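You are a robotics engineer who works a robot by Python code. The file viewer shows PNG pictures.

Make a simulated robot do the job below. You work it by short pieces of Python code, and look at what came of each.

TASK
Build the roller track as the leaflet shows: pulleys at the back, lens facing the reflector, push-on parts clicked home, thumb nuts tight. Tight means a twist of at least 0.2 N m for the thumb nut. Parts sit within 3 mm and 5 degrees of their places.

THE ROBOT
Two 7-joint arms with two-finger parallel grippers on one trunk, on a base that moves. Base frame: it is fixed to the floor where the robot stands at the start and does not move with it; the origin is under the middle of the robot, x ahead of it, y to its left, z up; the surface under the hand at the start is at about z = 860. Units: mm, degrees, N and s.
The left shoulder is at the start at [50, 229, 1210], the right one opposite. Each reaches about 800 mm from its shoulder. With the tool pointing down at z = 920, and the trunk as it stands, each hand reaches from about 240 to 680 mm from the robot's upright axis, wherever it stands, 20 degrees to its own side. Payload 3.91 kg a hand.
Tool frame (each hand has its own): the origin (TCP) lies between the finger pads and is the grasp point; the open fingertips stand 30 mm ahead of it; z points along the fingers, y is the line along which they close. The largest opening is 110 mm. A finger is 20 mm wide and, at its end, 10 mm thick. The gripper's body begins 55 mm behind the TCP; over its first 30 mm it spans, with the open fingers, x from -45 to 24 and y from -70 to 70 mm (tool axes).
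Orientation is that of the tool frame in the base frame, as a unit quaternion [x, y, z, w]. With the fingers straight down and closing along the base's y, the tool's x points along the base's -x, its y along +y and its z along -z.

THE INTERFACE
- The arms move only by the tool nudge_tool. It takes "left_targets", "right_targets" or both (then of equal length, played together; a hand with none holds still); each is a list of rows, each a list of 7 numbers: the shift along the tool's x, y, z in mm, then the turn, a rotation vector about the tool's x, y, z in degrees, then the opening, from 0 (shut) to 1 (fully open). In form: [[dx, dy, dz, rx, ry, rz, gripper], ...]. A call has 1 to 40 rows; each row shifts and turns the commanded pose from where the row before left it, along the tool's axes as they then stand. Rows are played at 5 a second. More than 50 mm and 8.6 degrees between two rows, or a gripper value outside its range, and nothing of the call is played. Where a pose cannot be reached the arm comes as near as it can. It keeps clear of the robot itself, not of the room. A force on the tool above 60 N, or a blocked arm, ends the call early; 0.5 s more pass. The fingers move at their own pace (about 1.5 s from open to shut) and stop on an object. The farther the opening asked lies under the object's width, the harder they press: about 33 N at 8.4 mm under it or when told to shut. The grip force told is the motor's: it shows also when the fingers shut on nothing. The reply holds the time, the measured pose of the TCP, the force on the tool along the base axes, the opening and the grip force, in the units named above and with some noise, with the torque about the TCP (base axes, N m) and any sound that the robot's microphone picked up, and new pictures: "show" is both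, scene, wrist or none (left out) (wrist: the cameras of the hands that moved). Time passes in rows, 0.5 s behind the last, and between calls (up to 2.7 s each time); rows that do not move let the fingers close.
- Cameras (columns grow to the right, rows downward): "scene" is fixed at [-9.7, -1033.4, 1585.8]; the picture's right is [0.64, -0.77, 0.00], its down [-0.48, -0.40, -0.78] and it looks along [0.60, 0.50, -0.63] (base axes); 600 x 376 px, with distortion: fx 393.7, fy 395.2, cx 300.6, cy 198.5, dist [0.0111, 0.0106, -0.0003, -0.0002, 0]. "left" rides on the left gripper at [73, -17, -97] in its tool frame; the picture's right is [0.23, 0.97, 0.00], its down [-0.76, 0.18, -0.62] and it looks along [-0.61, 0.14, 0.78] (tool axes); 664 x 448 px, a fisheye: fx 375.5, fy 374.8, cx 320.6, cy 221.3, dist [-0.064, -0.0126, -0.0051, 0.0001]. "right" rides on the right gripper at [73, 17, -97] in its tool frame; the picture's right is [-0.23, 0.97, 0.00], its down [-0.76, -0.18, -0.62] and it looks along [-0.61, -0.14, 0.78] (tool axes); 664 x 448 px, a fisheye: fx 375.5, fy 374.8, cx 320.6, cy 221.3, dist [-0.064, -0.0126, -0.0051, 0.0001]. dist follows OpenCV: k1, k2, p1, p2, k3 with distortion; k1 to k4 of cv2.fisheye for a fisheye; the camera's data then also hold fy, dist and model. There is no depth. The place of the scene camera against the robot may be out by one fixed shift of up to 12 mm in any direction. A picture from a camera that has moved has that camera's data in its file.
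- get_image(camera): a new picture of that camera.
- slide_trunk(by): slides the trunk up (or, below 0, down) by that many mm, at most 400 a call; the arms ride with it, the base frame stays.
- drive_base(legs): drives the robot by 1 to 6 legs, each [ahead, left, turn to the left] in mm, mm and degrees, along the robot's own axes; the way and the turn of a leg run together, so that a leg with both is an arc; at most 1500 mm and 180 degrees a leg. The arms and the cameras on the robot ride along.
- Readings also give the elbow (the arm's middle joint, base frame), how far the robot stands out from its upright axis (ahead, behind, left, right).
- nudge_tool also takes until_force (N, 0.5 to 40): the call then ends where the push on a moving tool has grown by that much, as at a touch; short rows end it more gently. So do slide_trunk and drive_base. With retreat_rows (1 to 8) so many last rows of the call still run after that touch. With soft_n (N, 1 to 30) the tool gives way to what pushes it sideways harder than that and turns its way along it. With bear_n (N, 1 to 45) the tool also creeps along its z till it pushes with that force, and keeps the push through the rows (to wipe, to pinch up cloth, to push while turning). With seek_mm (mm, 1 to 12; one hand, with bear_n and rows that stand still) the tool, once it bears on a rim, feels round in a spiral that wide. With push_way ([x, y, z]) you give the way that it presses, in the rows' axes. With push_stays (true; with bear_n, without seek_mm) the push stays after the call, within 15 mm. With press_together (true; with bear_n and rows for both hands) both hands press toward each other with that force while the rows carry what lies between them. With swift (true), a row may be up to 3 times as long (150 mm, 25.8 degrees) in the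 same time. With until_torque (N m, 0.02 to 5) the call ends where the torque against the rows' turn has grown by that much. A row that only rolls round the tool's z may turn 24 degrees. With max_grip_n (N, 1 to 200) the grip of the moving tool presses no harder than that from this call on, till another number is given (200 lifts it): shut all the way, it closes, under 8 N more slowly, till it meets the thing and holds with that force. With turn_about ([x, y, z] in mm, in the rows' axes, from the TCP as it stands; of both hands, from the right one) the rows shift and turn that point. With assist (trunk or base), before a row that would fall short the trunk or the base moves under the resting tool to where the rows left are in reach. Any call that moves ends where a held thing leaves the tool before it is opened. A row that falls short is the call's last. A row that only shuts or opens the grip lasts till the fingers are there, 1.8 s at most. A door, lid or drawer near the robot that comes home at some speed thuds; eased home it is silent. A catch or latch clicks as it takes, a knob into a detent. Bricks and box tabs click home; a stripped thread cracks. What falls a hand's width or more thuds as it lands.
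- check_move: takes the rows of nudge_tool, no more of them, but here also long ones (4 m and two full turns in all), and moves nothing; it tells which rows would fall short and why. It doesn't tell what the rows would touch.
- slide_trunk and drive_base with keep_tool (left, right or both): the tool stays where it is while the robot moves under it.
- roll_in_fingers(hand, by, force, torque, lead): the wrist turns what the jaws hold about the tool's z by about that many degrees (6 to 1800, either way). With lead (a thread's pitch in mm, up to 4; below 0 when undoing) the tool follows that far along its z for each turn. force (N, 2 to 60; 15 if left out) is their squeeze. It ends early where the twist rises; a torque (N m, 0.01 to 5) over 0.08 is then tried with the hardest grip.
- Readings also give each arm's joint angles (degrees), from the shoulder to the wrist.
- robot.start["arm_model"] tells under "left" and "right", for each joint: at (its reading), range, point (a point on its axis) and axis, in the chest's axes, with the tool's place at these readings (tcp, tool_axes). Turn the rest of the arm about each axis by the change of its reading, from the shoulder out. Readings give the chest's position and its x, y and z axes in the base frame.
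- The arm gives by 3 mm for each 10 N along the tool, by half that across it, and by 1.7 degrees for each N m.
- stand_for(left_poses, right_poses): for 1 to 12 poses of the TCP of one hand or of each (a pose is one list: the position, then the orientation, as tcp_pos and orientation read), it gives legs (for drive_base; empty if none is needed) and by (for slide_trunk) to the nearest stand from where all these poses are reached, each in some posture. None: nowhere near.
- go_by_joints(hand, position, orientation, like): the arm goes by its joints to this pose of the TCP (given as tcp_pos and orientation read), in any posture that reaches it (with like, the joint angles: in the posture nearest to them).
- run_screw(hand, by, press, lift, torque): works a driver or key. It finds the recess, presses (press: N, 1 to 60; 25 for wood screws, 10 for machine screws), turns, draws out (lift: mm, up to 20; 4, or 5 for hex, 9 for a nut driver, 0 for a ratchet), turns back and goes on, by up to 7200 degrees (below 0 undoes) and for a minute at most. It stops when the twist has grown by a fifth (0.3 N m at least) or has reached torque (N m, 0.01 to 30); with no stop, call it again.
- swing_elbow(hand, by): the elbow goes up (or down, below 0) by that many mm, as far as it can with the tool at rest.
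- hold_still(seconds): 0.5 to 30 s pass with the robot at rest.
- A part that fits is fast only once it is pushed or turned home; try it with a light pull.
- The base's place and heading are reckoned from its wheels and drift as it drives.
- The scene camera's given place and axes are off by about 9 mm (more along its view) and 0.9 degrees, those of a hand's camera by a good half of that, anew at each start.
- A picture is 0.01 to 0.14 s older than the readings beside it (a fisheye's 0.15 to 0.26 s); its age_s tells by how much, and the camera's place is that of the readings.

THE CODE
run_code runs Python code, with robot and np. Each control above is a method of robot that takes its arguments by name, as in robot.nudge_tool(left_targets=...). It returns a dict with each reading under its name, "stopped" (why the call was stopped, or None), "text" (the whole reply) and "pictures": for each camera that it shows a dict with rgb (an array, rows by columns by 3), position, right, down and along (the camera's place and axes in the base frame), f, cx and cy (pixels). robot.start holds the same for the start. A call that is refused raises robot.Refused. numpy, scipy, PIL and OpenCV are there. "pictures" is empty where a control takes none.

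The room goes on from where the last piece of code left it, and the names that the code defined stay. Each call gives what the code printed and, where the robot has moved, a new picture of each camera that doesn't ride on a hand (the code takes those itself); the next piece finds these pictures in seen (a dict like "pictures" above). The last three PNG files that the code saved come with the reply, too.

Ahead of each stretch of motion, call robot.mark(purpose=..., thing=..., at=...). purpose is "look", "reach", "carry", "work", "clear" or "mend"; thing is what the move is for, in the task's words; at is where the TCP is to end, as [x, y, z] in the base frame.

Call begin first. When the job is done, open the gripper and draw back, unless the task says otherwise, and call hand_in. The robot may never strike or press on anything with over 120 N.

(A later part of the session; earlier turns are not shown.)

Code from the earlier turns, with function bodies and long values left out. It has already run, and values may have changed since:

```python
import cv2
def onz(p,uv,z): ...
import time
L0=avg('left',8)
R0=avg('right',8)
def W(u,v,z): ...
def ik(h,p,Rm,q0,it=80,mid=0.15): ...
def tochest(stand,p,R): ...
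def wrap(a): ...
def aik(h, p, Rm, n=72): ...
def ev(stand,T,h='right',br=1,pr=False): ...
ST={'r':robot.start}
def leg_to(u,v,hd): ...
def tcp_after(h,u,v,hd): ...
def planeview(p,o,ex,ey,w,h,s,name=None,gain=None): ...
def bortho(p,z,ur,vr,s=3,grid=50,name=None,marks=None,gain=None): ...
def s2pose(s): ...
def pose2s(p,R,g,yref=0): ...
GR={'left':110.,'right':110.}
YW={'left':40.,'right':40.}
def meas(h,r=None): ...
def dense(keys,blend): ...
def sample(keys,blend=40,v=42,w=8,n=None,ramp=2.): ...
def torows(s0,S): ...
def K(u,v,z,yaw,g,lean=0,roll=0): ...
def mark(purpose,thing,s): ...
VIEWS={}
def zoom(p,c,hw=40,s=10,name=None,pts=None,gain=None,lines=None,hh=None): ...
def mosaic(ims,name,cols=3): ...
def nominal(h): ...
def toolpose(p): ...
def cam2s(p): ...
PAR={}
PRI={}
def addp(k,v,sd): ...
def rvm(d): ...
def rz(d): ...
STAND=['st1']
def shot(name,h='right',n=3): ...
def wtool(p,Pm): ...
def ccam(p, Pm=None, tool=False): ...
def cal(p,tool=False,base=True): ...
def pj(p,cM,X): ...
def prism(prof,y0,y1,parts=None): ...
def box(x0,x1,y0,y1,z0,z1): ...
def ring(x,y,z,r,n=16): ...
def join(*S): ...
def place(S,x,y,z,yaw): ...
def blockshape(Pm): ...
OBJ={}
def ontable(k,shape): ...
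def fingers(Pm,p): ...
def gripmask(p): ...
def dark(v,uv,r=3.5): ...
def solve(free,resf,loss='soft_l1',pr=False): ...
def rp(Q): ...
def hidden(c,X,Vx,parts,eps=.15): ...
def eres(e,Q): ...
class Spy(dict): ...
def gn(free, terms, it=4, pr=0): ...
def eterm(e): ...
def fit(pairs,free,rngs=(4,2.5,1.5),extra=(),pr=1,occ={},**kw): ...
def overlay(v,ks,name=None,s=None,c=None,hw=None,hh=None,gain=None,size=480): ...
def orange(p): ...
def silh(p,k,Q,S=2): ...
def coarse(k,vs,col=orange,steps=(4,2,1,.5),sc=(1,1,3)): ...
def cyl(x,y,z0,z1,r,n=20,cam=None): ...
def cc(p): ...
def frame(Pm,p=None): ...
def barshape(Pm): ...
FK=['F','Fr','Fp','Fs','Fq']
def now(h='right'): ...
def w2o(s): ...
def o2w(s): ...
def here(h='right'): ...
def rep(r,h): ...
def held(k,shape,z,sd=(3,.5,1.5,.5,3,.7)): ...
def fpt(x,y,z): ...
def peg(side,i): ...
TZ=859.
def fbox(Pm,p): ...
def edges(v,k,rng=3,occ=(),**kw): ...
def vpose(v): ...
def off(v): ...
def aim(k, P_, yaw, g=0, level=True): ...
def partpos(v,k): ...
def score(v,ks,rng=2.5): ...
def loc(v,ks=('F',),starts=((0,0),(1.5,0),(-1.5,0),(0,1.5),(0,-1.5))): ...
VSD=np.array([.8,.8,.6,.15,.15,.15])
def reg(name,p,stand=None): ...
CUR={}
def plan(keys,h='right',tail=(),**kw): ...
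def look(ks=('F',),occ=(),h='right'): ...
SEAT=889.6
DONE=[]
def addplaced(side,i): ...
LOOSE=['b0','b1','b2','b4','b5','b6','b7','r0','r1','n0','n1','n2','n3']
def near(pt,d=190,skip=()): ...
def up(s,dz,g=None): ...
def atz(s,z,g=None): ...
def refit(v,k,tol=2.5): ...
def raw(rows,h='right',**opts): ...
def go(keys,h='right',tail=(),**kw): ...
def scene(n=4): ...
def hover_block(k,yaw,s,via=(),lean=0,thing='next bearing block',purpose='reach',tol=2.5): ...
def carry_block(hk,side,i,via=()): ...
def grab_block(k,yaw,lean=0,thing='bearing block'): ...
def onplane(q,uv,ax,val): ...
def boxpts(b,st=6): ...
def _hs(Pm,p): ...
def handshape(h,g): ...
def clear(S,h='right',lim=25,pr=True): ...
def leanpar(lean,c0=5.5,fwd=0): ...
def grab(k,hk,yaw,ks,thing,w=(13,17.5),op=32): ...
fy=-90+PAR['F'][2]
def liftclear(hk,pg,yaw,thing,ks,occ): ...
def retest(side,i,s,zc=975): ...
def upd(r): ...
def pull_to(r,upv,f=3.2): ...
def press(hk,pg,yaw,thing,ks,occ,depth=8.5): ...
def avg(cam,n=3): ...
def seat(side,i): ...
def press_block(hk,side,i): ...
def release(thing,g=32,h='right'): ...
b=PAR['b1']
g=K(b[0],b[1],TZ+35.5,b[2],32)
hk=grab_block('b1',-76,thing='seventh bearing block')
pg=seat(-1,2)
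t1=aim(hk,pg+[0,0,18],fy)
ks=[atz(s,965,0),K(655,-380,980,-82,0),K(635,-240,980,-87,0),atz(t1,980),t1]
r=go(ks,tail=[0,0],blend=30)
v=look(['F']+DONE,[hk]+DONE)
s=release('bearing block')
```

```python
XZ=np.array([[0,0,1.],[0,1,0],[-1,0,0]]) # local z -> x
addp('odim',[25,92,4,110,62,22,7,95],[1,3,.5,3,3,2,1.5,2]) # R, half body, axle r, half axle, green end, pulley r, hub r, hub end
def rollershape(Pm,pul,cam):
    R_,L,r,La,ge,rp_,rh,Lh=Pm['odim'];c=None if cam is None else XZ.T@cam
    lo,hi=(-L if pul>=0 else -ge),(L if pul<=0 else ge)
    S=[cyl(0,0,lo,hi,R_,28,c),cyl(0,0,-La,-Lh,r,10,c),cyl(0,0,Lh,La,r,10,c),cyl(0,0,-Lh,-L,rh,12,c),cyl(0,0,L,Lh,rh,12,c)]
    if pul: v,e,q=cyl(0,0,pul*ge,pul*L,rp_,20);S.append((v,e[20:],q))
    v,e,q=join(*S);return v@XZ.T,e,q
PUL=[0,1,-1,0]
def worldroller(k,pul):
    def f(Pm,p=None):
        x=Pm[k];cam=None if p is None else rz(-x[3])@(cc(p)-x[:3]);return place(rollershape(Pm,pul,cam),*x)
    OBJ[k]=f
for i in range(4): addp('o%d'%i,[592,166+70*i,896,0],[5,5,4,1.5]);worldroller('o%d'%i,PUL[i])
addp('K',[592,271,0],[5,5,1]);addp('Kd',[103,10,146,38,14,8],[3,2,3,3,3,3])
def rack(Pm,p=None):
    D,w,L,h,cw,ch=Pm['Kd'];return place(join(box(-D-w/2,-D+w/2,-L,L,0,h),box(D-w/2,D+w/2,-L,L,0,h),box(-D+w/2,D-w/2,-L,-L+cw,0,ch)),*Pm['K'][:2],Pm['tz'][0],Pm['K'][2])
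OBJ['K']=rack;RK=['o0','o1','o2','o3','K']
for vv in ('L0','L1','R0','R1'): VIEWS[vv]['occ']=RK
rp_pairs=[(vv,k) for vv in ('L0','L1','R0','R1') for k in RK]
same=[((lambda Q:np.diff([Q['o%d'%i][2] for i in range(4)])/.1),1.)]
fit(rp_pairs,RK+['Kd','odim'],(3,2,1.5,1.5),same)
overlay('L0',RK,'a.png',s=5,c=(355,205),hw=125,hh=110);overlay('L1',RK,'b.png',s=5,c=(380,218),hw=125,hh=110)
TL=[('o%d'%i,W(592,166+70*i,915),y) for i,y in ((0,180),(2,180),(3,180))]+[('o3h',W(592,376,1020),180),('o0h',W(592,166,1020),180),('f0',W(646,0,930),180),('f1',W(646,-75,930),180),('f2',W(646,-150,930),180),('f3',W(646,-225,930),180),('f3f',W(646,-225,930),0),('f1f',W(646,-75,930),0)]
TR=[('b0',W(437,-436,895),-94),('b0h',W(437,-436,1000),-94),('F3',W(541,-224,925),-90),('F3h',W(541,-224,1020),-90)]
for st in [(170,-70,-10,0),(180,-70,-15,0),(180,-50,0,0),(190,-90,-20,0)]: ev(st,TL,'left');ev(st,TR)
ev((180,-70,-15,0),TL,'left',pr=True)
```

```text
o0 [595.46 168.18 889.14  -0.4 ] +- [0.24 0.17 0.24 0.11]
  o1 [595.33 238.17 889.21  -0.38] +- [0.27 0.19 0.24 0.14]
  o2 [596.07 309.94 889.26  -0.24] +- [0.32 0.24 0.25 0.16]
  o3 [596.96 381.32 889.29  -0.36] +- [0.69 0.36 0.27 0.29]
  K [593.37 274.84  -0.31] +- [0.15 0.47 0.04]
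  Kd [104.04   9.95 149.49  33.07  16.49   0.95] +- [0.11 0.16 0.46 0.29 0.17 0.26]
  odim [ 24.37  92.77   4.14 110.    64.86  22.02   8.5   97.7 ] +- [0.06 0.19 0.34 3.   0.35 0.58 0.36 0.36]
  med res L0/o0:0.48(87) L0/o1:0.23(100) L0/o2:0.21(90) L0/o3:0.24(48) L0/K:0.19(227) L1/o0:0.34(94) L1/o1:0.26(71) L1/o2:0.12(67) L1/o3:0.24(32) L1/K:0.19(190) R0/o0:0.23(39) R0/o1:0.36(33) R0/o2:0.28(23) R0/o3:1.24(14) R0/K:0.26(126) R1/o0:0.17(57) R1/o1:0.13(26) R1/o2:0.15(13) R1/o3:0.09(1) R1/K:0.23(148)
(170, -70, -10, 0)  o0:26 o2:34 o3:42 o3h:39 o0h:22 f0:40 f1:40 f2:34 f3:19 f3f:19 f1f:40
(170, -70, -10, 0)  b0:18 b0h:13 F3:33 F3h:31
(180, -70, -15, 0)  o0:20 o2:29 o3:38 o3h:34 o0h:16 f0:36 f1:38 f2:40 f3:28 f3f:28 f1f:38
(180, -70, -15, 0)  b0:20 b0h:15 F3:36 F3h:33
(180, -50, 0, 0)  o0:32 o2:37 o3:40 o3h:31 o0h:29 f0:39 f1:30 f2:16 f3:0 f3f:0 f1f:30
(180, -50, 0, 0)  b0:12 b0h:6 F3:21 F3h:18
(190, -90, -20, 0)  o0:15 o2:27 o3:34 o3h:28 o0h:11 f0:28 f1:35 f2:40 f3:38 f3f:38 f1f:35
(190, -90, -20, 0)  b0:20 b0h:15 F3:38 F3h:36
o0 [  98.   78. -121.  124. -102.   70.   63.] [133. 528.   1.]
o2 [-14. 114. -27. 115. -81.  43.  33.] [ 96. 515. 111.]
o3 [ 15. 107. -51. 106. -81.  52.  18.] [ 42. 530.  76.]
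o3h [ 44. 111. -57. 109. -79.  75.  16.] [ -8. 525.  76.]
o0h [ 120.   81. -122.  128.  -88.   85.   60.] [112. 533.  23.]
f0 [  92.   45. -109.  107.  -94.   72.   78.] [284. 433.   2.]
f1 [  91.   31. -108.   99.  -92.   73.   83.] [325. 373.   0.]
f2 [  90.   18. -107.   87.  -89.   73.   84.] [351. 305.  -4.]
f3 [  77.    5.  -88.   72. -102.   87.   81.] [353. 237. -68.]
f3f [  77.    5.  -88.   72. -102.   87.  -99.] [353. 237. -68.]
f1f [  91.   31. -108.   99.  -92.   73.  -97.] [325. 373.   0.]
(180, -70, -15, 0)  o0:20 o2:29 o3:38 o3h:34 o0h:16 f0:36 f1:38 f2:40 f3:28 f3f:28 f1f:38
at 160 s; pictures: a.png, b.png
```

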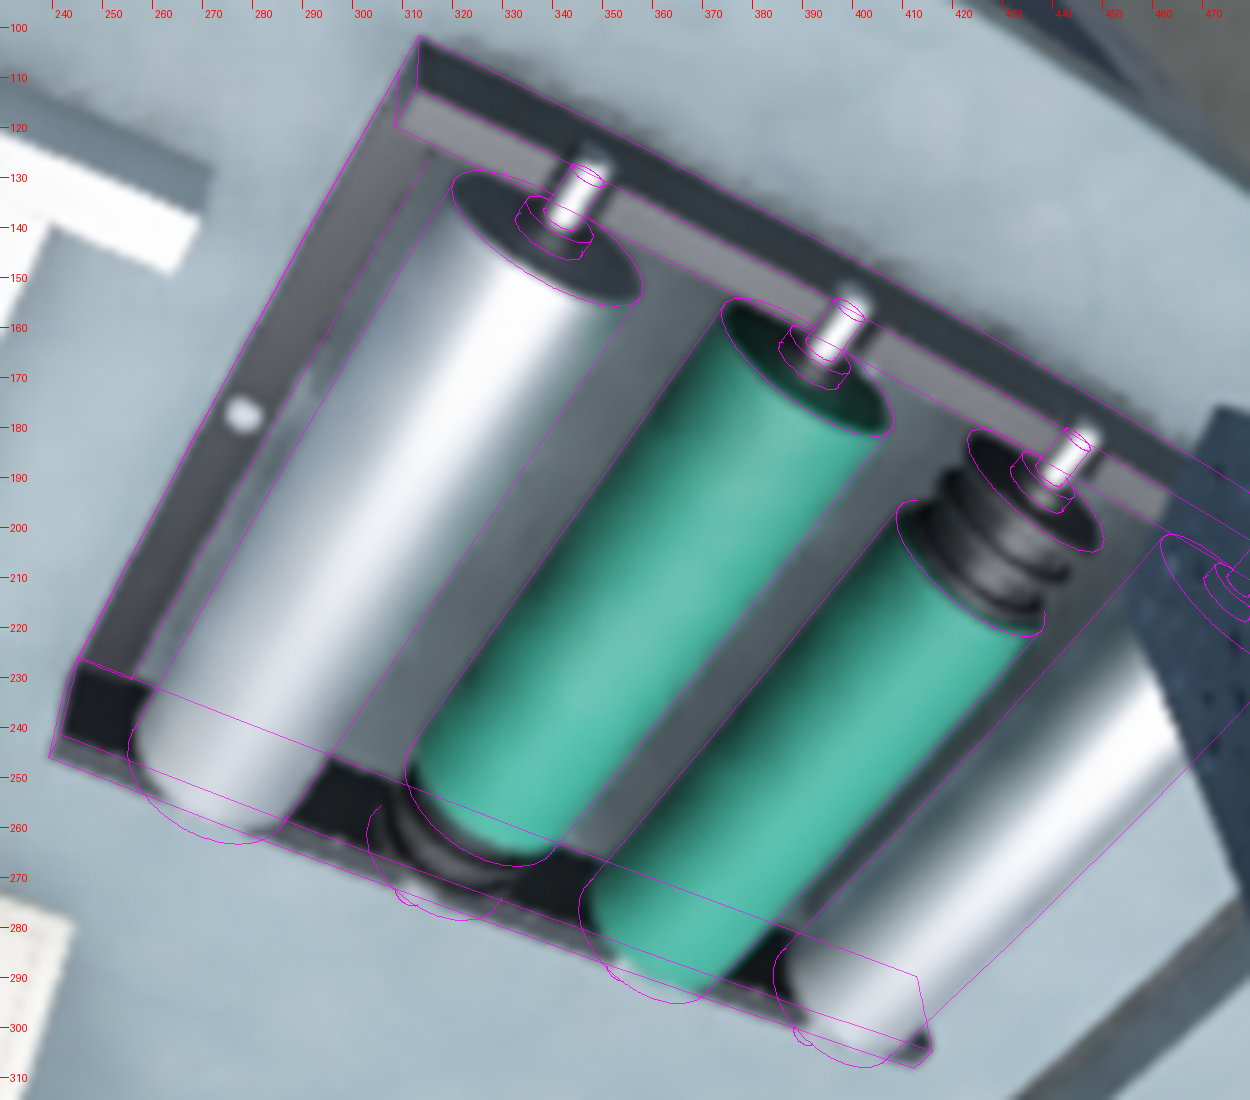

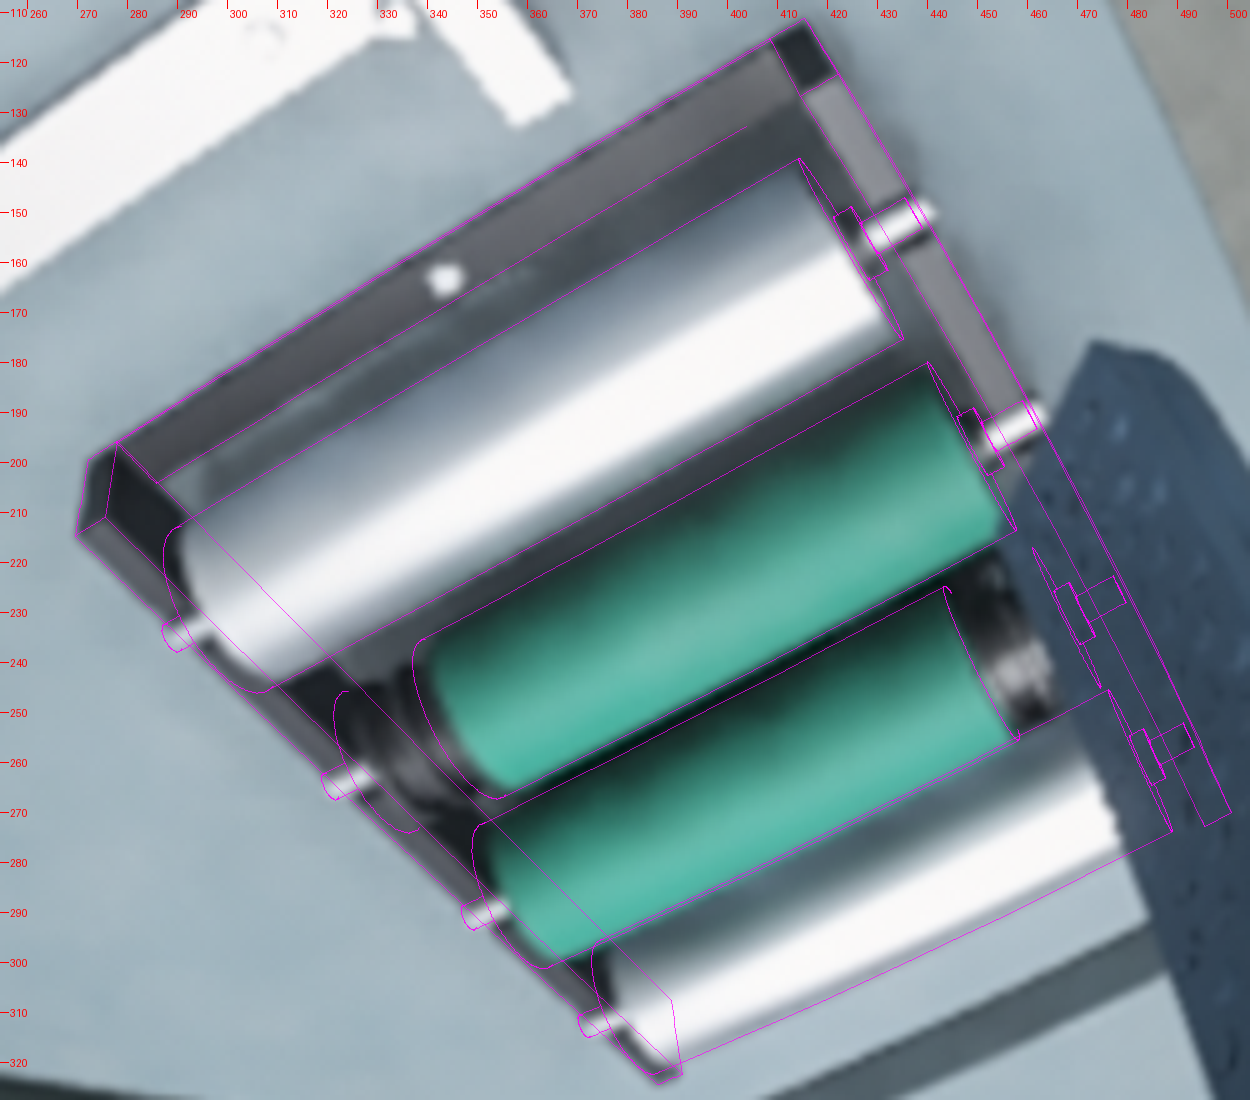

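```python
addp('odim',[24.5,90,4,112,62,22,8,95],[1,1,.5,1,2,2,1.5,1])
for i in range(4): addp('o%d'%i,[593.4,168.5+70*i,889.5,-.35],[1.5,2,2,.5])
fit(rp_pairs,RK+['Kd','odim'],(2,1.5,1.5),same)
s=CUR['right'];g=K(638,-266,1045,-39,32);mark('clear','bearing block',g)
go([atz(s,1015),g],blend=30)
def drive(u,v,hd,name,purpose,thing,h='right'):
    st=PAR[STAND[0]];o=w2o(K(u,v,0,hd,0));robot.mark(purpose=purpose,thing=thing,at=tcp_after(h,o[0],o[1],o[3]))
    r=upd(robot.drive_base(legs=[leg_to(o[0],o[1],o[3])]));addp(name,st,[5,5,.8]);STAND[0]=name;CUR.clear()
    for hh in ('left','right'): YW[hh]=here(hh)[3];rep(r,hh)
    print(r['robot x, y, heading'],r['stands out']);assert not r['stopped']
def relocate(vk,rng=9,astep=(0,)):
    # vk: list of (view, objects); find the stand's odometry error
    st=STAND[0];x0=PAR[st].copy();best=None;prs=[(v,k) for v,ks in vk for k in ks]
    for a in astep:
      for du in (-rng,0,rng):
        for dv in (-rng,0,rng):
            PAR[st]=x0+[du*.6,dv*.6,a];fit(prs,[st],(6,4,2),pr=0);sc=sum(score(v,ks) for v,ks in vk)
            if best is None or sc>best[0]: best=(sc,PAR[st].copy())
    PAR[st]=best[1]
    for v,_ in vk: VIEWS[v].pop('cc',None)
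    fit(prs,[st]+['v'+v for v,_ in vk],(2.5,1.5),pr=2)
    for v,_ in vk: CUR[VIEWS[v]['h']]=vpose(v)
drive(180,-70,-15,'st2','reach','last bearing block and the rollers')
vr=look((),(),'right');vl=look((),RK,'left')
relocate([(vr,['F','b0','n0','n1','r0']),(vl,RK+['F'])])
overlay(vr,['F','b0','n0','n1','r0'],'a.png',s=2,c=(332,160),hw=332,hh=160);overlay(vl,RK+['F'],'b.png',s=2,c=(332,170),hw=332,hh=170);
```

```text
o0 [592.52 168.39 888.83  -0.45] +- [0.19 0.16 0.22 0.1 ]
  o1 [592.71 238.33 888.89  -0.48] +- [0.22 0.18 0.22 0.13]
  o2 [593.25 310.22 888.93  -0.21] +- [0.24 0.23 0.24 0.16]
  o3 [593.68 381.55 888.95  -0.3 ] +- [0.49 0.34 0.25 0.27]
  K [593.4  274.85  -0.31] +- [0.14 0.46 0.04]
  Kd [104.05   9.94 149.47  32.99  16.71   0.76] +- [0.11 0.15 0.46 0.29 0.21 0.28]
  odim [ 24.43  89.74   3.93 112.    62.02  21.72   8.47  94.91] +- [0.06 0.14 0.39 1.   0.26 0.55 0.36 0.31]
  med res L0/o0:0.47(89) L0/o1:0.20(102) L0/o2:0.20(97) L0/o3:0.21(53) L0/K:0.17(208) L1/o0:0.28(97) L1/o1:0.22(75) L1/o2:0.11(69) L1/o3:0.29(32) L1/K:0.17(196) R0/o0:0.24(39) R0/o1:0.40(32) R0/o2:0.31(23) R0/o3:1.20(13) R0/K:0.24(125) R1/o0:0.12(60) R1/o1:0.09(27) R1/o2:0.13(12) R1/K:0.22(147)
t162.7 right [ 639.1  -264.41 1045.82  -38.55    0.03   -0.58] F [-0.4 -0.6  0.2] T [-0.    0.01  0.  ] grip 31.8 0.0 q [ 75  71 -67 127 -88 100 -46] ez 1186 stop: None
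t165.7 left [ 642.85  224.29 1178.87  172.66    0.13    0.01] F [-0.1 -0.2 -0.3] T [ 0.03 -0.02  0.01] grip 81.2 0.1 q [ 142   80 -117  107  -75  110   37] ez 1258 stop: None
t165.7 right [ 426.99 -447.83 1045.15  -96.11    0.12   -0.63] F [ 0.  -0.4  0.2] T [0.   0.   0.01] grip 31.8 0.1 q [ 75  71 -68 127 -88 100 -46] ez 1186 stop: None
[154.0, -114.8, -31.7] [456.0, 295.0, 593.0, 583.0]
  st2 [ 0.76 10.94  1.05] +- [0.63 0.61 0.08]
  vH47 [-0.16 -0.18  0.47 -0.18 -0.01 -0.02] +- [0.72 0.6  0.46 0.09 0.1  0.1 ]
  vH48 [ 0.18  0.46 -1.34 -0.03  0.06 -0.07] +- [0.72 0.6  0.21 0.03 0.08 0.08]
  med res H47/b0:0.58(42) H47/n1:0.90(15) H47/r0:0.13(70) H48/o0:0.38(54) H48/o1:0.25(82) H48/o2:0.31(75) H48/o3:0.57(35) H48/K:0.33(80) H48/F:0.30(432)
at 166 s; pictures: scene, a.png, b.png
```

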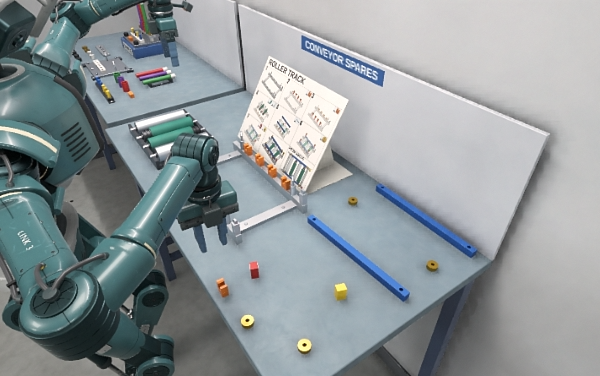

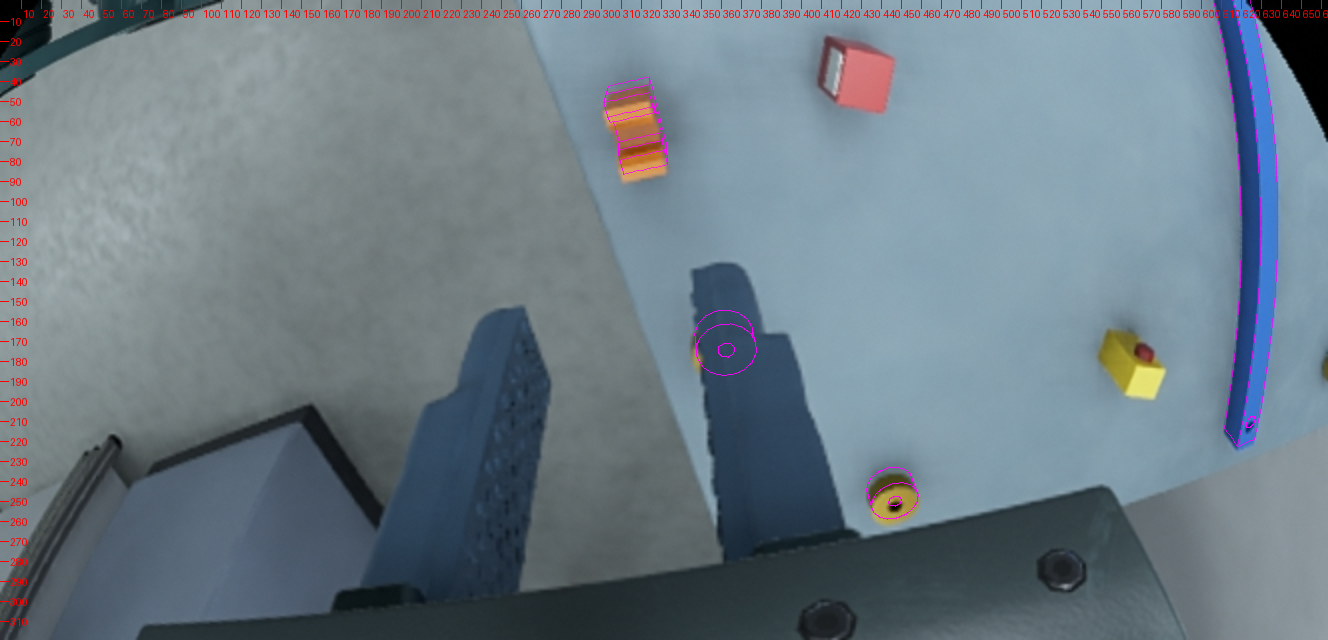

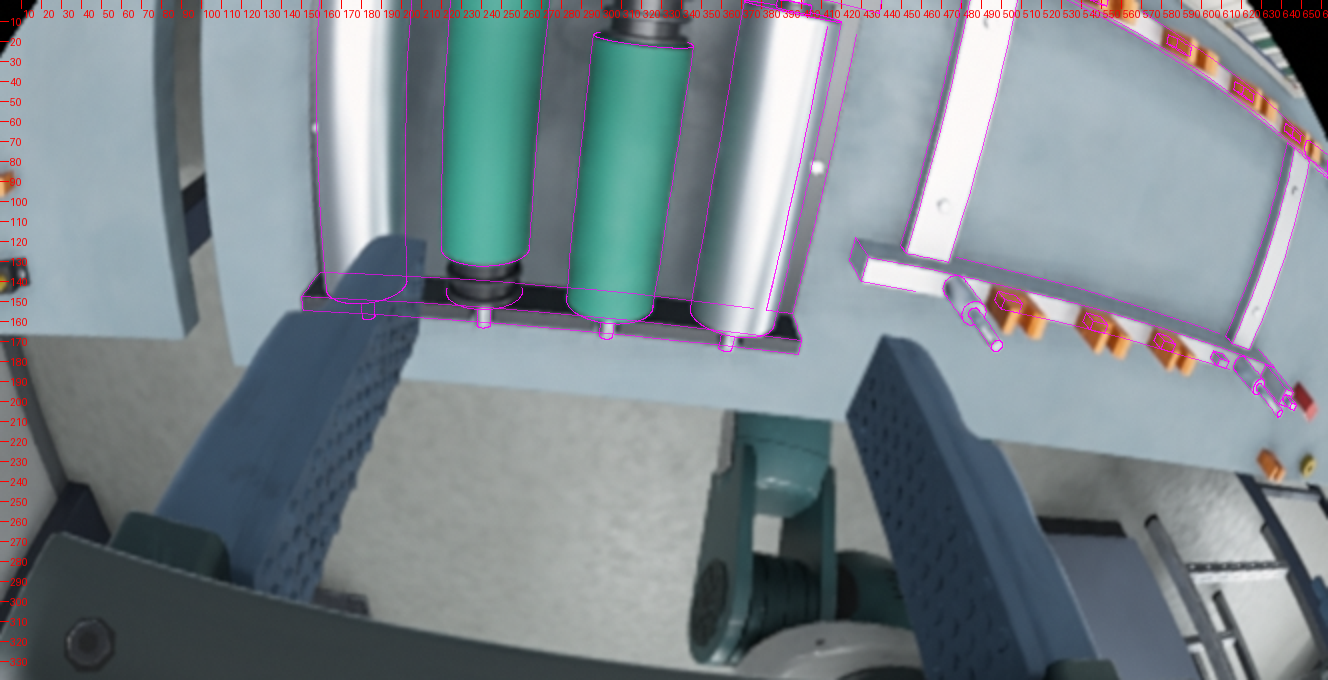

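```python
def zat(v,X,hw=30,s=6,**kw): p=VIEWS[v];return zoom(p,pj(p,ccam(p),np.array([X],float))[0],hw,s,**kw)
Y=[640,-590,875];Rd=[516,-435,875]
mosaic([zat('H3',Y),zat('R3',Y),zat('R2',Y),zat('H47',Y),zat('H47',Rd),zat('R0',Rd),zat('H43',Rd),zat('H44',Rd),
 zat('H13',[*PAR['n3'],868]),zat('H4',[*PAR['n3'],868]),zat('H18',[*PAR['n2'],868]),zat('H44',[*PAR['n0'],868])],'a.png',4)
```

```text
at 166 s; pictures: a.png
```

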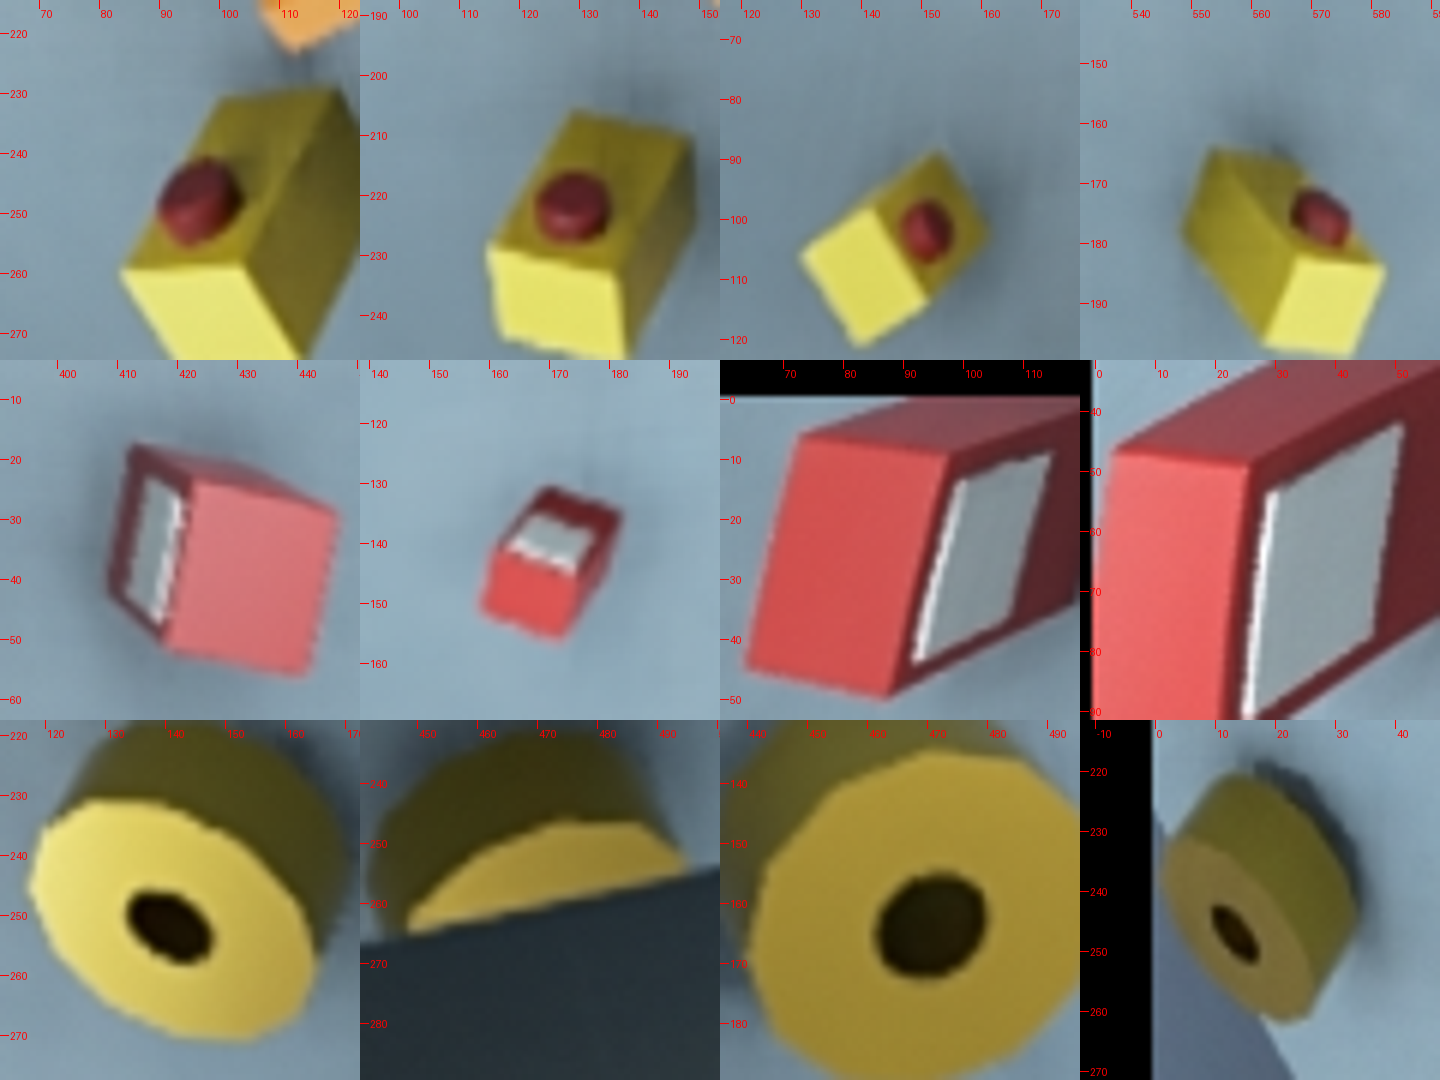

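```python
print(onz(cal('R2',base=False),[[129.5,106],[141.5,98],[151,113.5],[140,121.5]],TZ+35))
print(onz(cal('R0',base=False),[[161.5,141],[174.5,145.5],[172,156.5],[158.5,151]],TZ+33))
addp('ydim',[20,22,35,5.5,4,25],2);addp('edim',[16,20,33,1,16,15,31],2)
def yshape(Pm,cam=None): # lens along local +x
    a,b,h,r,l,zl=Pm['ydim'];v,e,q=cyl(0,0,a/2,a/2+l,r,12);return join(box(-a/2,a/2,-b/2,b/2,0,h),(v@XZ.T+[0,0,zl],e,q))
def eshape(Pm):
    a,b,h,t,w,z0,z1=Pm['edim'];return join(box(-a/2,a/2,-b/2,b/2,0,h),box(a/2,a/2+t,-w/2,w/2,z0,z1),box(-a/2-t,-a/2,-w/2,w/2,z0,z1))
X=onz(cal('R2',base=False),[[129.5,106],[141.5,98],[151,113.5],[140,121.5]],TZ+35);d=X[1]+X[2]-X[0]-X[3]
addp('y',[*X.mean(0)[:2],np.degrees(np.arctan2(d[1],d[0]))],[10,10,20]);ontable('y',yshape)
X=onz(cal('R0',base=False),[[161.5,141],[174.5,145.5],[172,156.5],[158.5,151]],TZ+33);d=X[2]+X[3]-X[0]-X[1]
addp('e',[*X.mean(0)[:2],np.degrees(np.arctan2(d[1],d[0]))],[10,10,20]);ontable('e',eshape)
addp('ndim',[13,16,3.4,4],[1,2,.5,2])
def nutshape(Pm,cam=None): R_,z1,r,z0=Pm['ndim'];return join(cyl(0,0,z0,z1,R_,16,cam),ring(0,0,z1,r,8))
for i in range(4):
    OBJ['n%d'%i]=lambda Pm,p=None,k='n%d'%i:place(nutshape(Pm,None if p is None else cc(p)-[*Pm[k],0]),*Pm[k],Pm['tz'][0],0)
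HV=['R0','R1','R2','R3','R8','H3','H4','H7','H8','H12','H13','H17','H18','H39','H40','H43','H44','S0']
NK=['n0','n1','n2','n3']
fit([(vv,k) for vv in HV for k in NK+['y','e']],NK+['ndim','y','e','ydim','edim'],(3,2,1.5,1.5),pr=0)
for k in NK+['ndim','y','e','ydim','edim']: print(k,PAR[k])
LOOSE+=['y','e']
PRI['vH47']=(np.zeros(6),VSD*[3,3,1,1,1,3]);loc('H47',['b0','n1','r0','y','e'],starts=((0,0),(0,3),(0,-3)))
mosaic([overlay(vv,[k],size=360) for vv,k in [('H3','y'),('R2','y'),('H47','y'),('H47','e'),('H44','e'),('H13','n3'),('H18','n2'),('H47','b0')]],'a.png',4)
```

```text
[[ 631.92 -604.43  894.  ]
 [ 638.5  -586.81  894.  ]
 [ 658.44 -594.3   894.  ]
 [ 653.27 -611.43  894.  ]]
[[ 508.57 -438.91  892.  ]
 [ 516.22 -420.53  892.  ]
 [ 532.96 -427.22  892.  ]
 [ 523.66 -446.44  892.  ]]
n0 [ 441.33 -542.55]
n1 [ 506.07 -656.71]
n2 [ 884.94 -369.42]
n3 [ 877.72 -664.66]
ndim [13.22 14.35  4.22  3.4 ]
y [ 645.74 -600.44   69.65]
e [ 521.14 -433.35  -23.08]
ydim [17.81 21.4  33.3   5.22  5.07 23.56]
edim [17.79 19.64 33.21  1.24 14.34 15.89 32.92]
H47 pose [ 435.3  -438.23 1044.93  -95.02    0.21   -0.58] off [-1.48 -2.71  0.22 -0.04 -0.09 -0.05] b0:0.24(93) n1:0.32(31) r0:0.13(70) y:0.20(48) e:0.58(85)
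at 166 s; pictures: a.png
```

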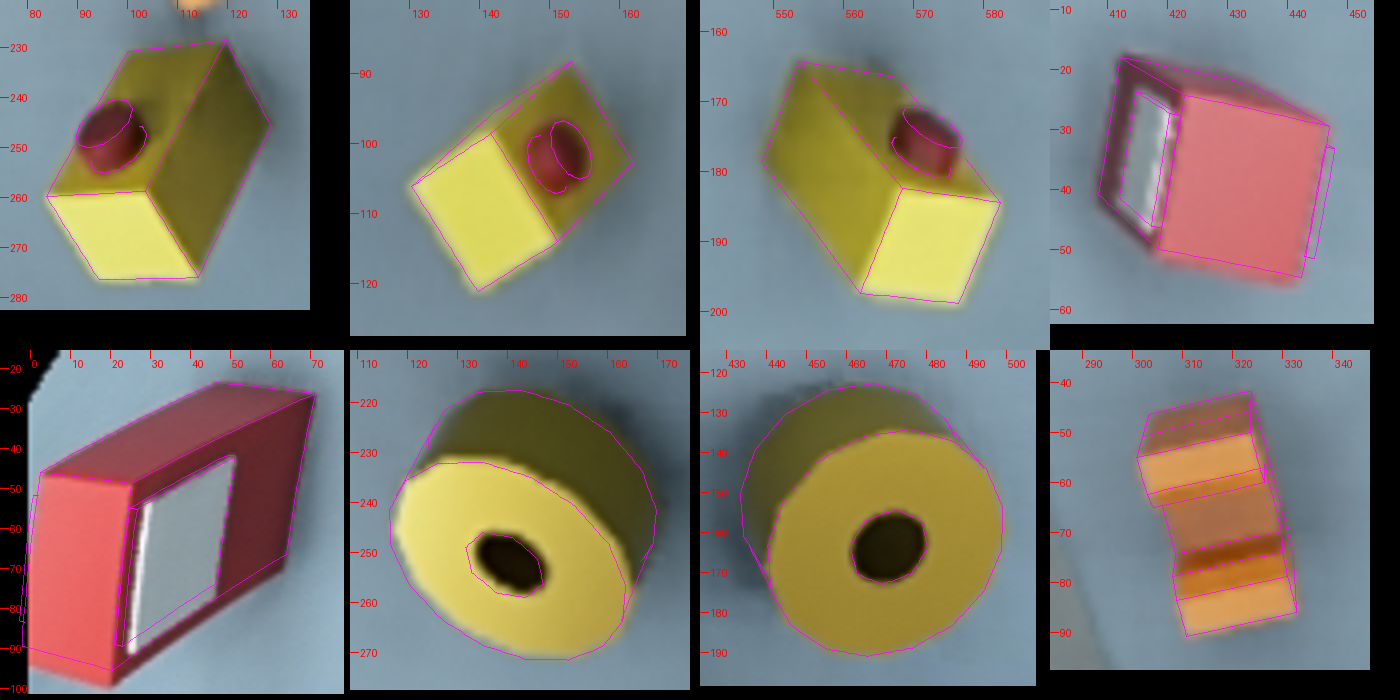

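```python
addp('edim',[18,22,33,.8,17,16,31],[1,1,1,.3,1,1,1]);PAR['e']+=[-.4,-.9,0]
fit([(vv,'e') for vv in HV+['H47']],['e','edim'],(3,2,1.5,1.5))
CUR['right']=vpose('H47');GR['right']=32
b=PAR['b0'];g=K(b[0],b[1],TZ+35.5,b[2],32);mark('reach','eighth bearing block',g)
go([up(g,50)],tail=[32,32])
v=look((),());VIEWS[v]['occ']=[];vl=look((),RK+DONE,'left');relocate([(v,['b0','n0','n1','r0','y','e']),(vl,RK+['F']+DONE)],rng=3,astep=(0,.2))
refit(v,'b0')
hk=grab_block('b0',-94,thing='eighth bearing block')
v=carry_block(hk,-1,3,[K(480,-380,1020,-93,0)])
```

```text
e [ 520.84 -434.2   -23.71] +- [0.06 0.04 0.27]
  edim [17.85 21.67 33.33  0.42 16.16 14.94 30.84] +- [0.11 0.09 0.11 0.11 0.17 0.21 0.15]
  med res R0/e:0.43(49) R3/e:0.27(11) H39/e:0.39(41) H43/e:0.15(116) H44/e:0.21(157) S0/e:0.14(33) H47/e:0.43(86)
t167.1 right [ 435.19 -436.97  943.44  -94.49   -0.14   -0.04] F [ 0.6 -1.4  0.6] T [0.02 0.01 0.  ] grip 31.8 0.0 q [  62   71  -75  126 -104   86  -47] ez 1159 stop: None
    {'right_mean force': [-0.03, 0.49, -0.19]}
  st2 [ 0.93 11.13  1.21] +- [0.59 0.59 0.07]
  vH49 [ 0.05  0.79  1.11 -0.03 -0.04 -0.11] +- [0.71 0.59 0.18 0.11 0.12 0.09]
  vH50 [-0.03 -0.5  -0.95 -0.04  0.1  -0.02] +- [0.71 0.59 0.18 0.03 0.06 0.07]
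  med res H49/b0:0.74(95) H49/n0:0.19(10) H49/r0:0.61(1) H49/e:0.18(144) H50/o0:0.34(60) H50/o1:0.25(83) H50/o2:0.29(74) H50/o3:0.52(40) H50/K:0.34(81) H50/F:0.25(371) H50/q11:0.33(53) H50/q12:0.26(43) H50/q00:0.24(60) H50/q13:0.12(9) H50/q10:0.38(18) H50/q01:0.29(52) H50/q02:0.31(42)
  b0 [ 437.03 -436.9   -94.7 ] d [-0.04 -1.19 -0.11] res 0.25(153)
[ 437.03 -436.9   894.5   -94.7    -0.      0.     32.  ]
t168.6 right [ 436.98 -437.86  893.96  -94.91    0.09   -0.16] F [ 0.3 -0.5  0.2] T [ 0.01 -0.02  0.04] grip 31.8 0.0 q [  57   69  -78  122 -110   80  -47] ez 1141 stop: None
    {'right_mean force': [0.15, 0.0, -0.28]}
H51 pose [ 436.75 -437.06  893.74  -94.83    0.16   -0.09] off [ 0.23 -0.79  0.22 -0.09 -0.07 -0.08] b0:0.28(191) e:0.18(205)
  b0 [ 437.06 -436.89  -94.49] d [0.02 0.01 0.21] res 0.28(190)
  in tool [ 0.3   0.34 34.74]
t169.4 right [ 436.89 -437.89  894.06  -94.92    0.09   -0.16] F [-0.9  0.9  0. ] T [0.01 0.03 0.  ] grip 15.6 32.5 q [  57   69  -78  122 -110   80  -47] ez 1141 stop: None
    {'right_mean force': [-0.04, -0.03, 0.06]}
t172.3 right [ 542.67 -223.96  941.98  -90.34    0.08    0.08] F [ 0.7 -0.6  0.3] T [-0.02 -0.05  0.03] grip 15.6 33.0 q [  73   25  -85  107 -105   92  -24] ez 1124 stop: None
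    {'right_mean force': [0.3, 0.01, -0.3]}
 held hb0 [ 0.48  0.04 34.68 -0.19  0.4   0.3 ] res 0.29(132)
H52 pose [ 541.83 -222.76  942.55  -90.58    0.12    0.08] off [ 0.84 -1.19 -0.57  0.25 -0.04  0.  ] F:0.26(193) q13:0.31(48) q02:0.14(46)
  offset [ 0.79  1.35 18.27]
at 172 s; pictures: scene, a.png
```

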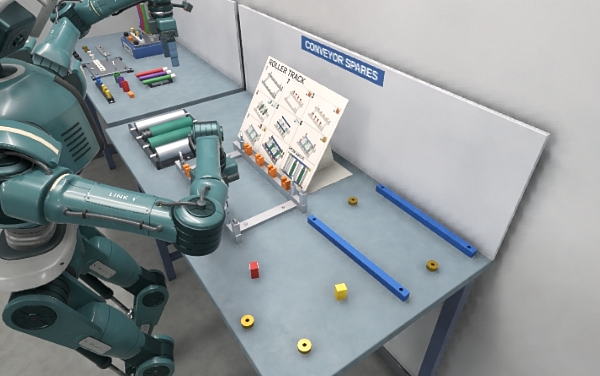

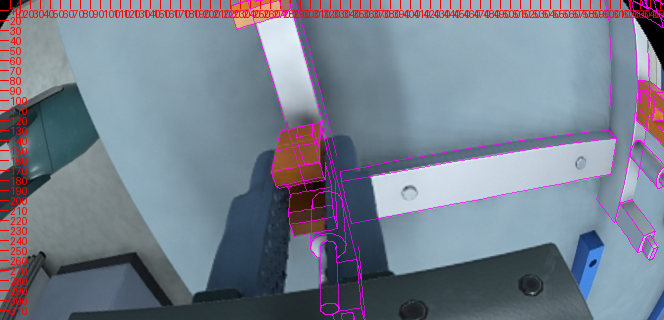

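```python
def press(hk,pg,yaw,thing,ks,occ,depth=8.,kst=2.45,pegh=12.5):
    s=CUR['right'];ts=aim(hk,pg,yaw);t1=up(ts,min(s[2]-ts[2]-.5,pegh))
    mark('work','push %s home'%thing,ts)
    r=go([t1,up(ts,-depth)],v=3.2,blend=1.5,ramp=1,tail=[0,0],opts=dict(until_force=32));heard=r.get('heard');fz=r.get('right_mean force',r['right_wrist_force'])[2]
    v=look(ks,[hk]+occ);d=partpos(v,hk)-pg;print('  seat offset',d,'heard',heard)
    assert heard and 'snap' in heard and 'pop' not in heard and abs(d[2])<1.8 and not r['stopped'],'not home'
    dz=(fz+2.8)/kst;upv=s2pose(vpose(v))[1].inv().apply([0,0,1.])
    mark('work','light pull on the '+thing,ts)
    r=pull_to(raw([list(upv*dz/3)+[0,0,0,0]]*3+[[0]*7]*3),upv)
    assert r['right_mean force'][2]<-1.8 and not r.get('heard'),'pull unclear'
    CUR['right']=up(vpose(v),.2)
press_block(hk,-1,3)
s=release('bearing block')
def go2(kr,kl,tail=0,blend=40,**kw):
    n=max(len(plan(kr,'right',blend=blend,**kw)[0]),len(plan(kl,'left',blend=blend,**kw)[0]))
    rr,er=plan(kr,'right',[kr[-1][6]]*tail,n=n,blend=blend,**kw);rl,el=plan(kl,'left',[kl[-1][6]]*tail,n=n,blend=blend,**kw)
    t=robot.check_move(left_targets=rl,right_targets=rr)['text']
    if t!='every row is in reach': raise RuntimeError(t)
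    r=upd(robot.nudge_tool(left_targets=rl,right_targets=rr))
    for h,e in (('right',er),('left',el)): GR[h]=e[6];YW[h]=e[3];rep(r,h);CUR[h]=e
    assert not r['stopped'];return r
o=PAR['o0'];g=K(o[0],o[1],o[2]+19,180+o[3],59)
mark('reach','first steel roller (right hand draws back meanwhile)',g)
go2([atz(s,1030),K(430,-440,1070,-93,36)],[up(g,160),up(g,100)],tail=2)
v=look(RK+['F']+DONE,RK+DONE,'left');overlay(v,RK+['F'],'a.png',s=2,c=(332,180),hw=332,hh=180);
```

```text
t174.9 right [ 541.45 -224.87  923.76  -90.45   -0.09    0.09] F [-0.9  0.1 16.1] T [ 0.03  0.15 -0.03] grip 15.6 33.2 q [  71   25  -86  106 -107   90  -25] ez 1117 stop: None
    {'right_mean force': [-0.9, 0.22, 16.15], 'heard': 'snap'}
 held hb0 [ 0.41 -0.03 34.76 -0.11  0.4   0.31] res 0.27(126)
H53 pose [ 541.19 -224.04  924.01  -90.62   -0.09    0.05] off [ 0.27 -0.83 -0.25  0.17 -0.    0.05] F:0.20(141) q13:0.26(17) q02:0.15(60)
  seat offset [0.06 0.13 0.15] heard snap
t176.2 right [ 541.48 -224.93  923.8   -90.42   -0.16    0.  ] F [0.  3.9 0.3] T [ 0.03 -0.01 -0.07] grip 15.6 32.7 q [  71   25  -86  106 -107   90  -25] ez 1116 stop: None
    {'right_mean force': [0.96, 3.02, 0.33]}
t177.1 right [ 541.53 -224.91  923.81  -90.43   -0.15   -0.02] F [ 1.2  4.2 -4.5] T [ 0.09 -0.03  0.  ] grip 15.6 32.9 q [  71   25  -86  107 -107   90  -25] ez 1116 stop: None
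    {'right_mean force': [1.32, 3.35, -4.32]}
t177.8 right [ 543.64 -225.46  923.73  -90.44   -0.07   -0.06] F [ 0.9  0.8 -0.7] T [ 0.01  0.02 -0.01] grip 31.8 0.1 q [  71   25  -86  106 -107   90  -25] ez 1116 stop: None
t180.5 right [ 431.28 -441.09 1071.63  -92.9     0.19    0.07] F [-0.6  0.6 -0.8] T [-0.01  0.04 -0.02] grip 35.0 0.1 q [ 80  72 -67 128 -85 102 -47] ez 1197 stop: None
    {'right_mean force': [0.23, -0.86, 0.32]}
t180.5 left [ 591.82  167.57 1009.18  179.45    0.23   -0.06] F [ 0.8 -0.4 -0.2] T [ 0.01 -0.02  0.  ] grip 59.1 0.1 q [ 121   82 -125  127  -89   85   59] ez 1228 stop: None
    {'right_mean force': [0.23, -0.86, 0.32]}
H54 pose [ 592.31  168.84 1009.49  179.55   -0.06   -0.  ] off [-0.49 -1.27 -0.32 -0.09  0.29 -0.06] o0:0.81(65) o1:0.30(37) o2:0.18(64) o3:0.13(59) K:0.41(81) F:0.26(220) q00:0.36(99) q01:0.23(76) q02:0.28(61) q03:0.19(52)
at 181 s; pictures: scene, a.png
```

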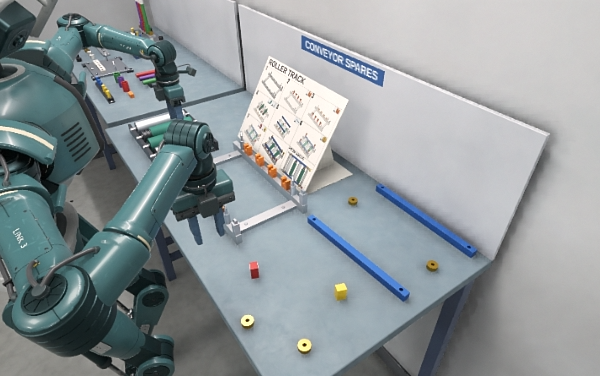

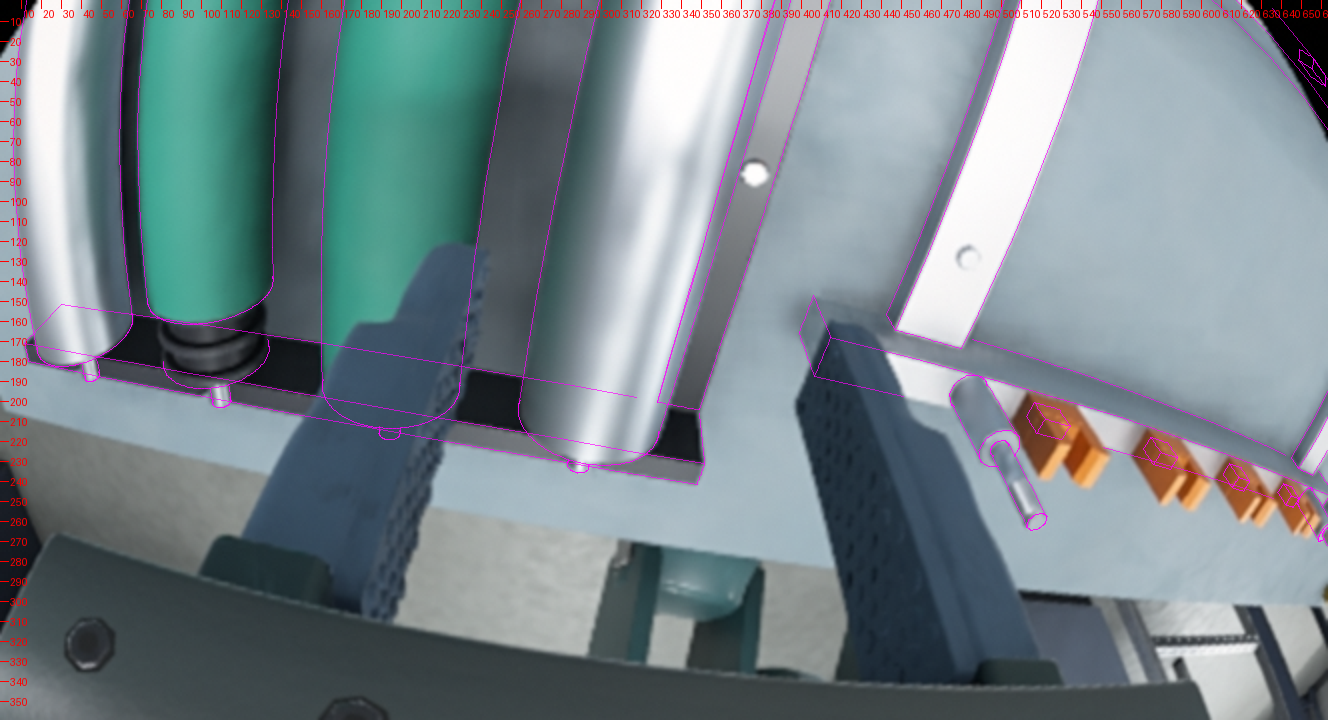

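```python
t=time.time()
LV=['L0','L1','H50','H54']
FV=['R0','R1','H0','H1','H2','H9','H14','H19','H20','H22','H24','H27','H31','H32','H34','H36','H41','H45','H52','H53']
QK=list(DONE)
for k in QK: PRI[k]=(PAR[k].copy(),np.array([.5,.5,.5,.3]))
def qterm(k):
    side=1 if k[1]=='1' else -1;i=int(k[2])
    return (lambda Q:(Q[k]-np.r_[rz(Q['F'][2])@[side*104,112.5-75*i,0]+[*Q['F'][:2],Q['tz'][0]+Q['Fr'][2]],-90+Q['F'][2]])/[.15,.15,.2,.2]),1.
PRI['Fr']=(np.array([104,16,30,210,165,30,11.]),np.array([.05,.05,.3,.1,.1,.1,1]));PRI['Fp'][0][0]=75;PRI['Fp'][1][0]=.02;PRI['Fs'][1][0]=.05;PRI['Fq'][0][0]=200;PRI['Fq'][1][0]=.1
prs=[(vv,'F') for vv in LV+FV]+[(vv,k) for vv in LV+FV for k in VIEWS[vv].get('occ',[]) if k in QK+RK]+[(vv,'fing') for vv in LV+['R0','R1','R2','R3','R7','H22']]
fit(prs,['mleft','mright','st0','st2','tz','fing','Kd','odim']+FK+RK+QK+['v'+vv for vv in LV+FV],(2,1.5),[qterm(k) for k in QK]+same,pr=0)
for k in ['mleft','mright','st2','tz','fing','Kd','odim']+FK+RK+['q10','q03','vH54','vH50']: print(k,PAR[k])
print(time.time()-t)
CUR['left']=vpose('H54')
o=PAR['o0'];g=K(o[0],o[1],o[2]+19,180+o[3],59);mark('reach','first steel roller',g)
go([up(g,60),g],'left',v=25,tail=[59,59])
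v=look(RK+['F']+DONE,RK+DONE,'left');overlay(v,RK+['F'],'a.png',s=2,c=(332,180),hw=332,hh=180);print(vpose(v)-g)
```

```text
mleft [-8.75 -0.1  13.17  0.34 -0.1  -0.26]
mright [-1.9   4.87 -1.61  0.14  0.08  0.08]
st2 [ 0.66 11.11  1.11]
tz [858.84]
fing [ 9.66 29.99  0.64]
Kd [103.98   9.84 149.73  33.34  16.69   0.82]
odim [ 24.47  89.57   4.01 111.9   61.78  21.68   8.62  95.28]
F [ 646.03 -112.17   -0.31]
Fr [104.04  15.92  29.49 209.9  164.94  29.61  11.37]
Fp [75.01 14.    6.54 10.48]
Fs [149.99   7.9   61.21   3.67  94.93]
Fq [200.08  15.62  15.48  65.15  11.92   6.16  10.49]
o0 [592.59 168.   888.57  -0.34]
o1 [592.68 238.39 888.56  -0.36]
o2 [593.28 310.5  888.57  -0.29]
o3 [593.75 382.2  888.58  -0.41]
K [593.01 274.9   -0.27]
q10 [750.59  -0.38 889.41 -90.47]
q03 [ 541.4  -224.09  889.08  -90.34]
vH54 [ 0.36  0.86  0.43  0.08  0.1  -0.02]
vH50 [-0.39 -0.69 -0.67  0.09 -0.05 -0.  ]
10.135164976119995
t182.4 left [592.45 168.05 905.94 179.72  -0.15   0.11] F [-1.1  0.7  0.5] T [-0.01  0.02 -0.01] grip 59.1 0.1 q [  99   79 -124  123 -103   68   62] ez 1208 stop: None
    {'right_mean force': [-0.48, 0.1, -0.13]}
H55 pose [591.99 167.76 905.91 179.81  -0.2    0.15] off [ 0.46  0.29  0.04 -0.09  0.05 -0.04] o0:0.54(33) o1:0.26(29) o2:0.34(37) K:1.03(27) F:0.22(134) q00:0.12(50) q01:0.20(38) q02:0.24(23)
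[-0.6  -0.25 -1.66  0.15 -0.2   0.15  0.  ]
at 182 s; pictures: scene, a.png
```

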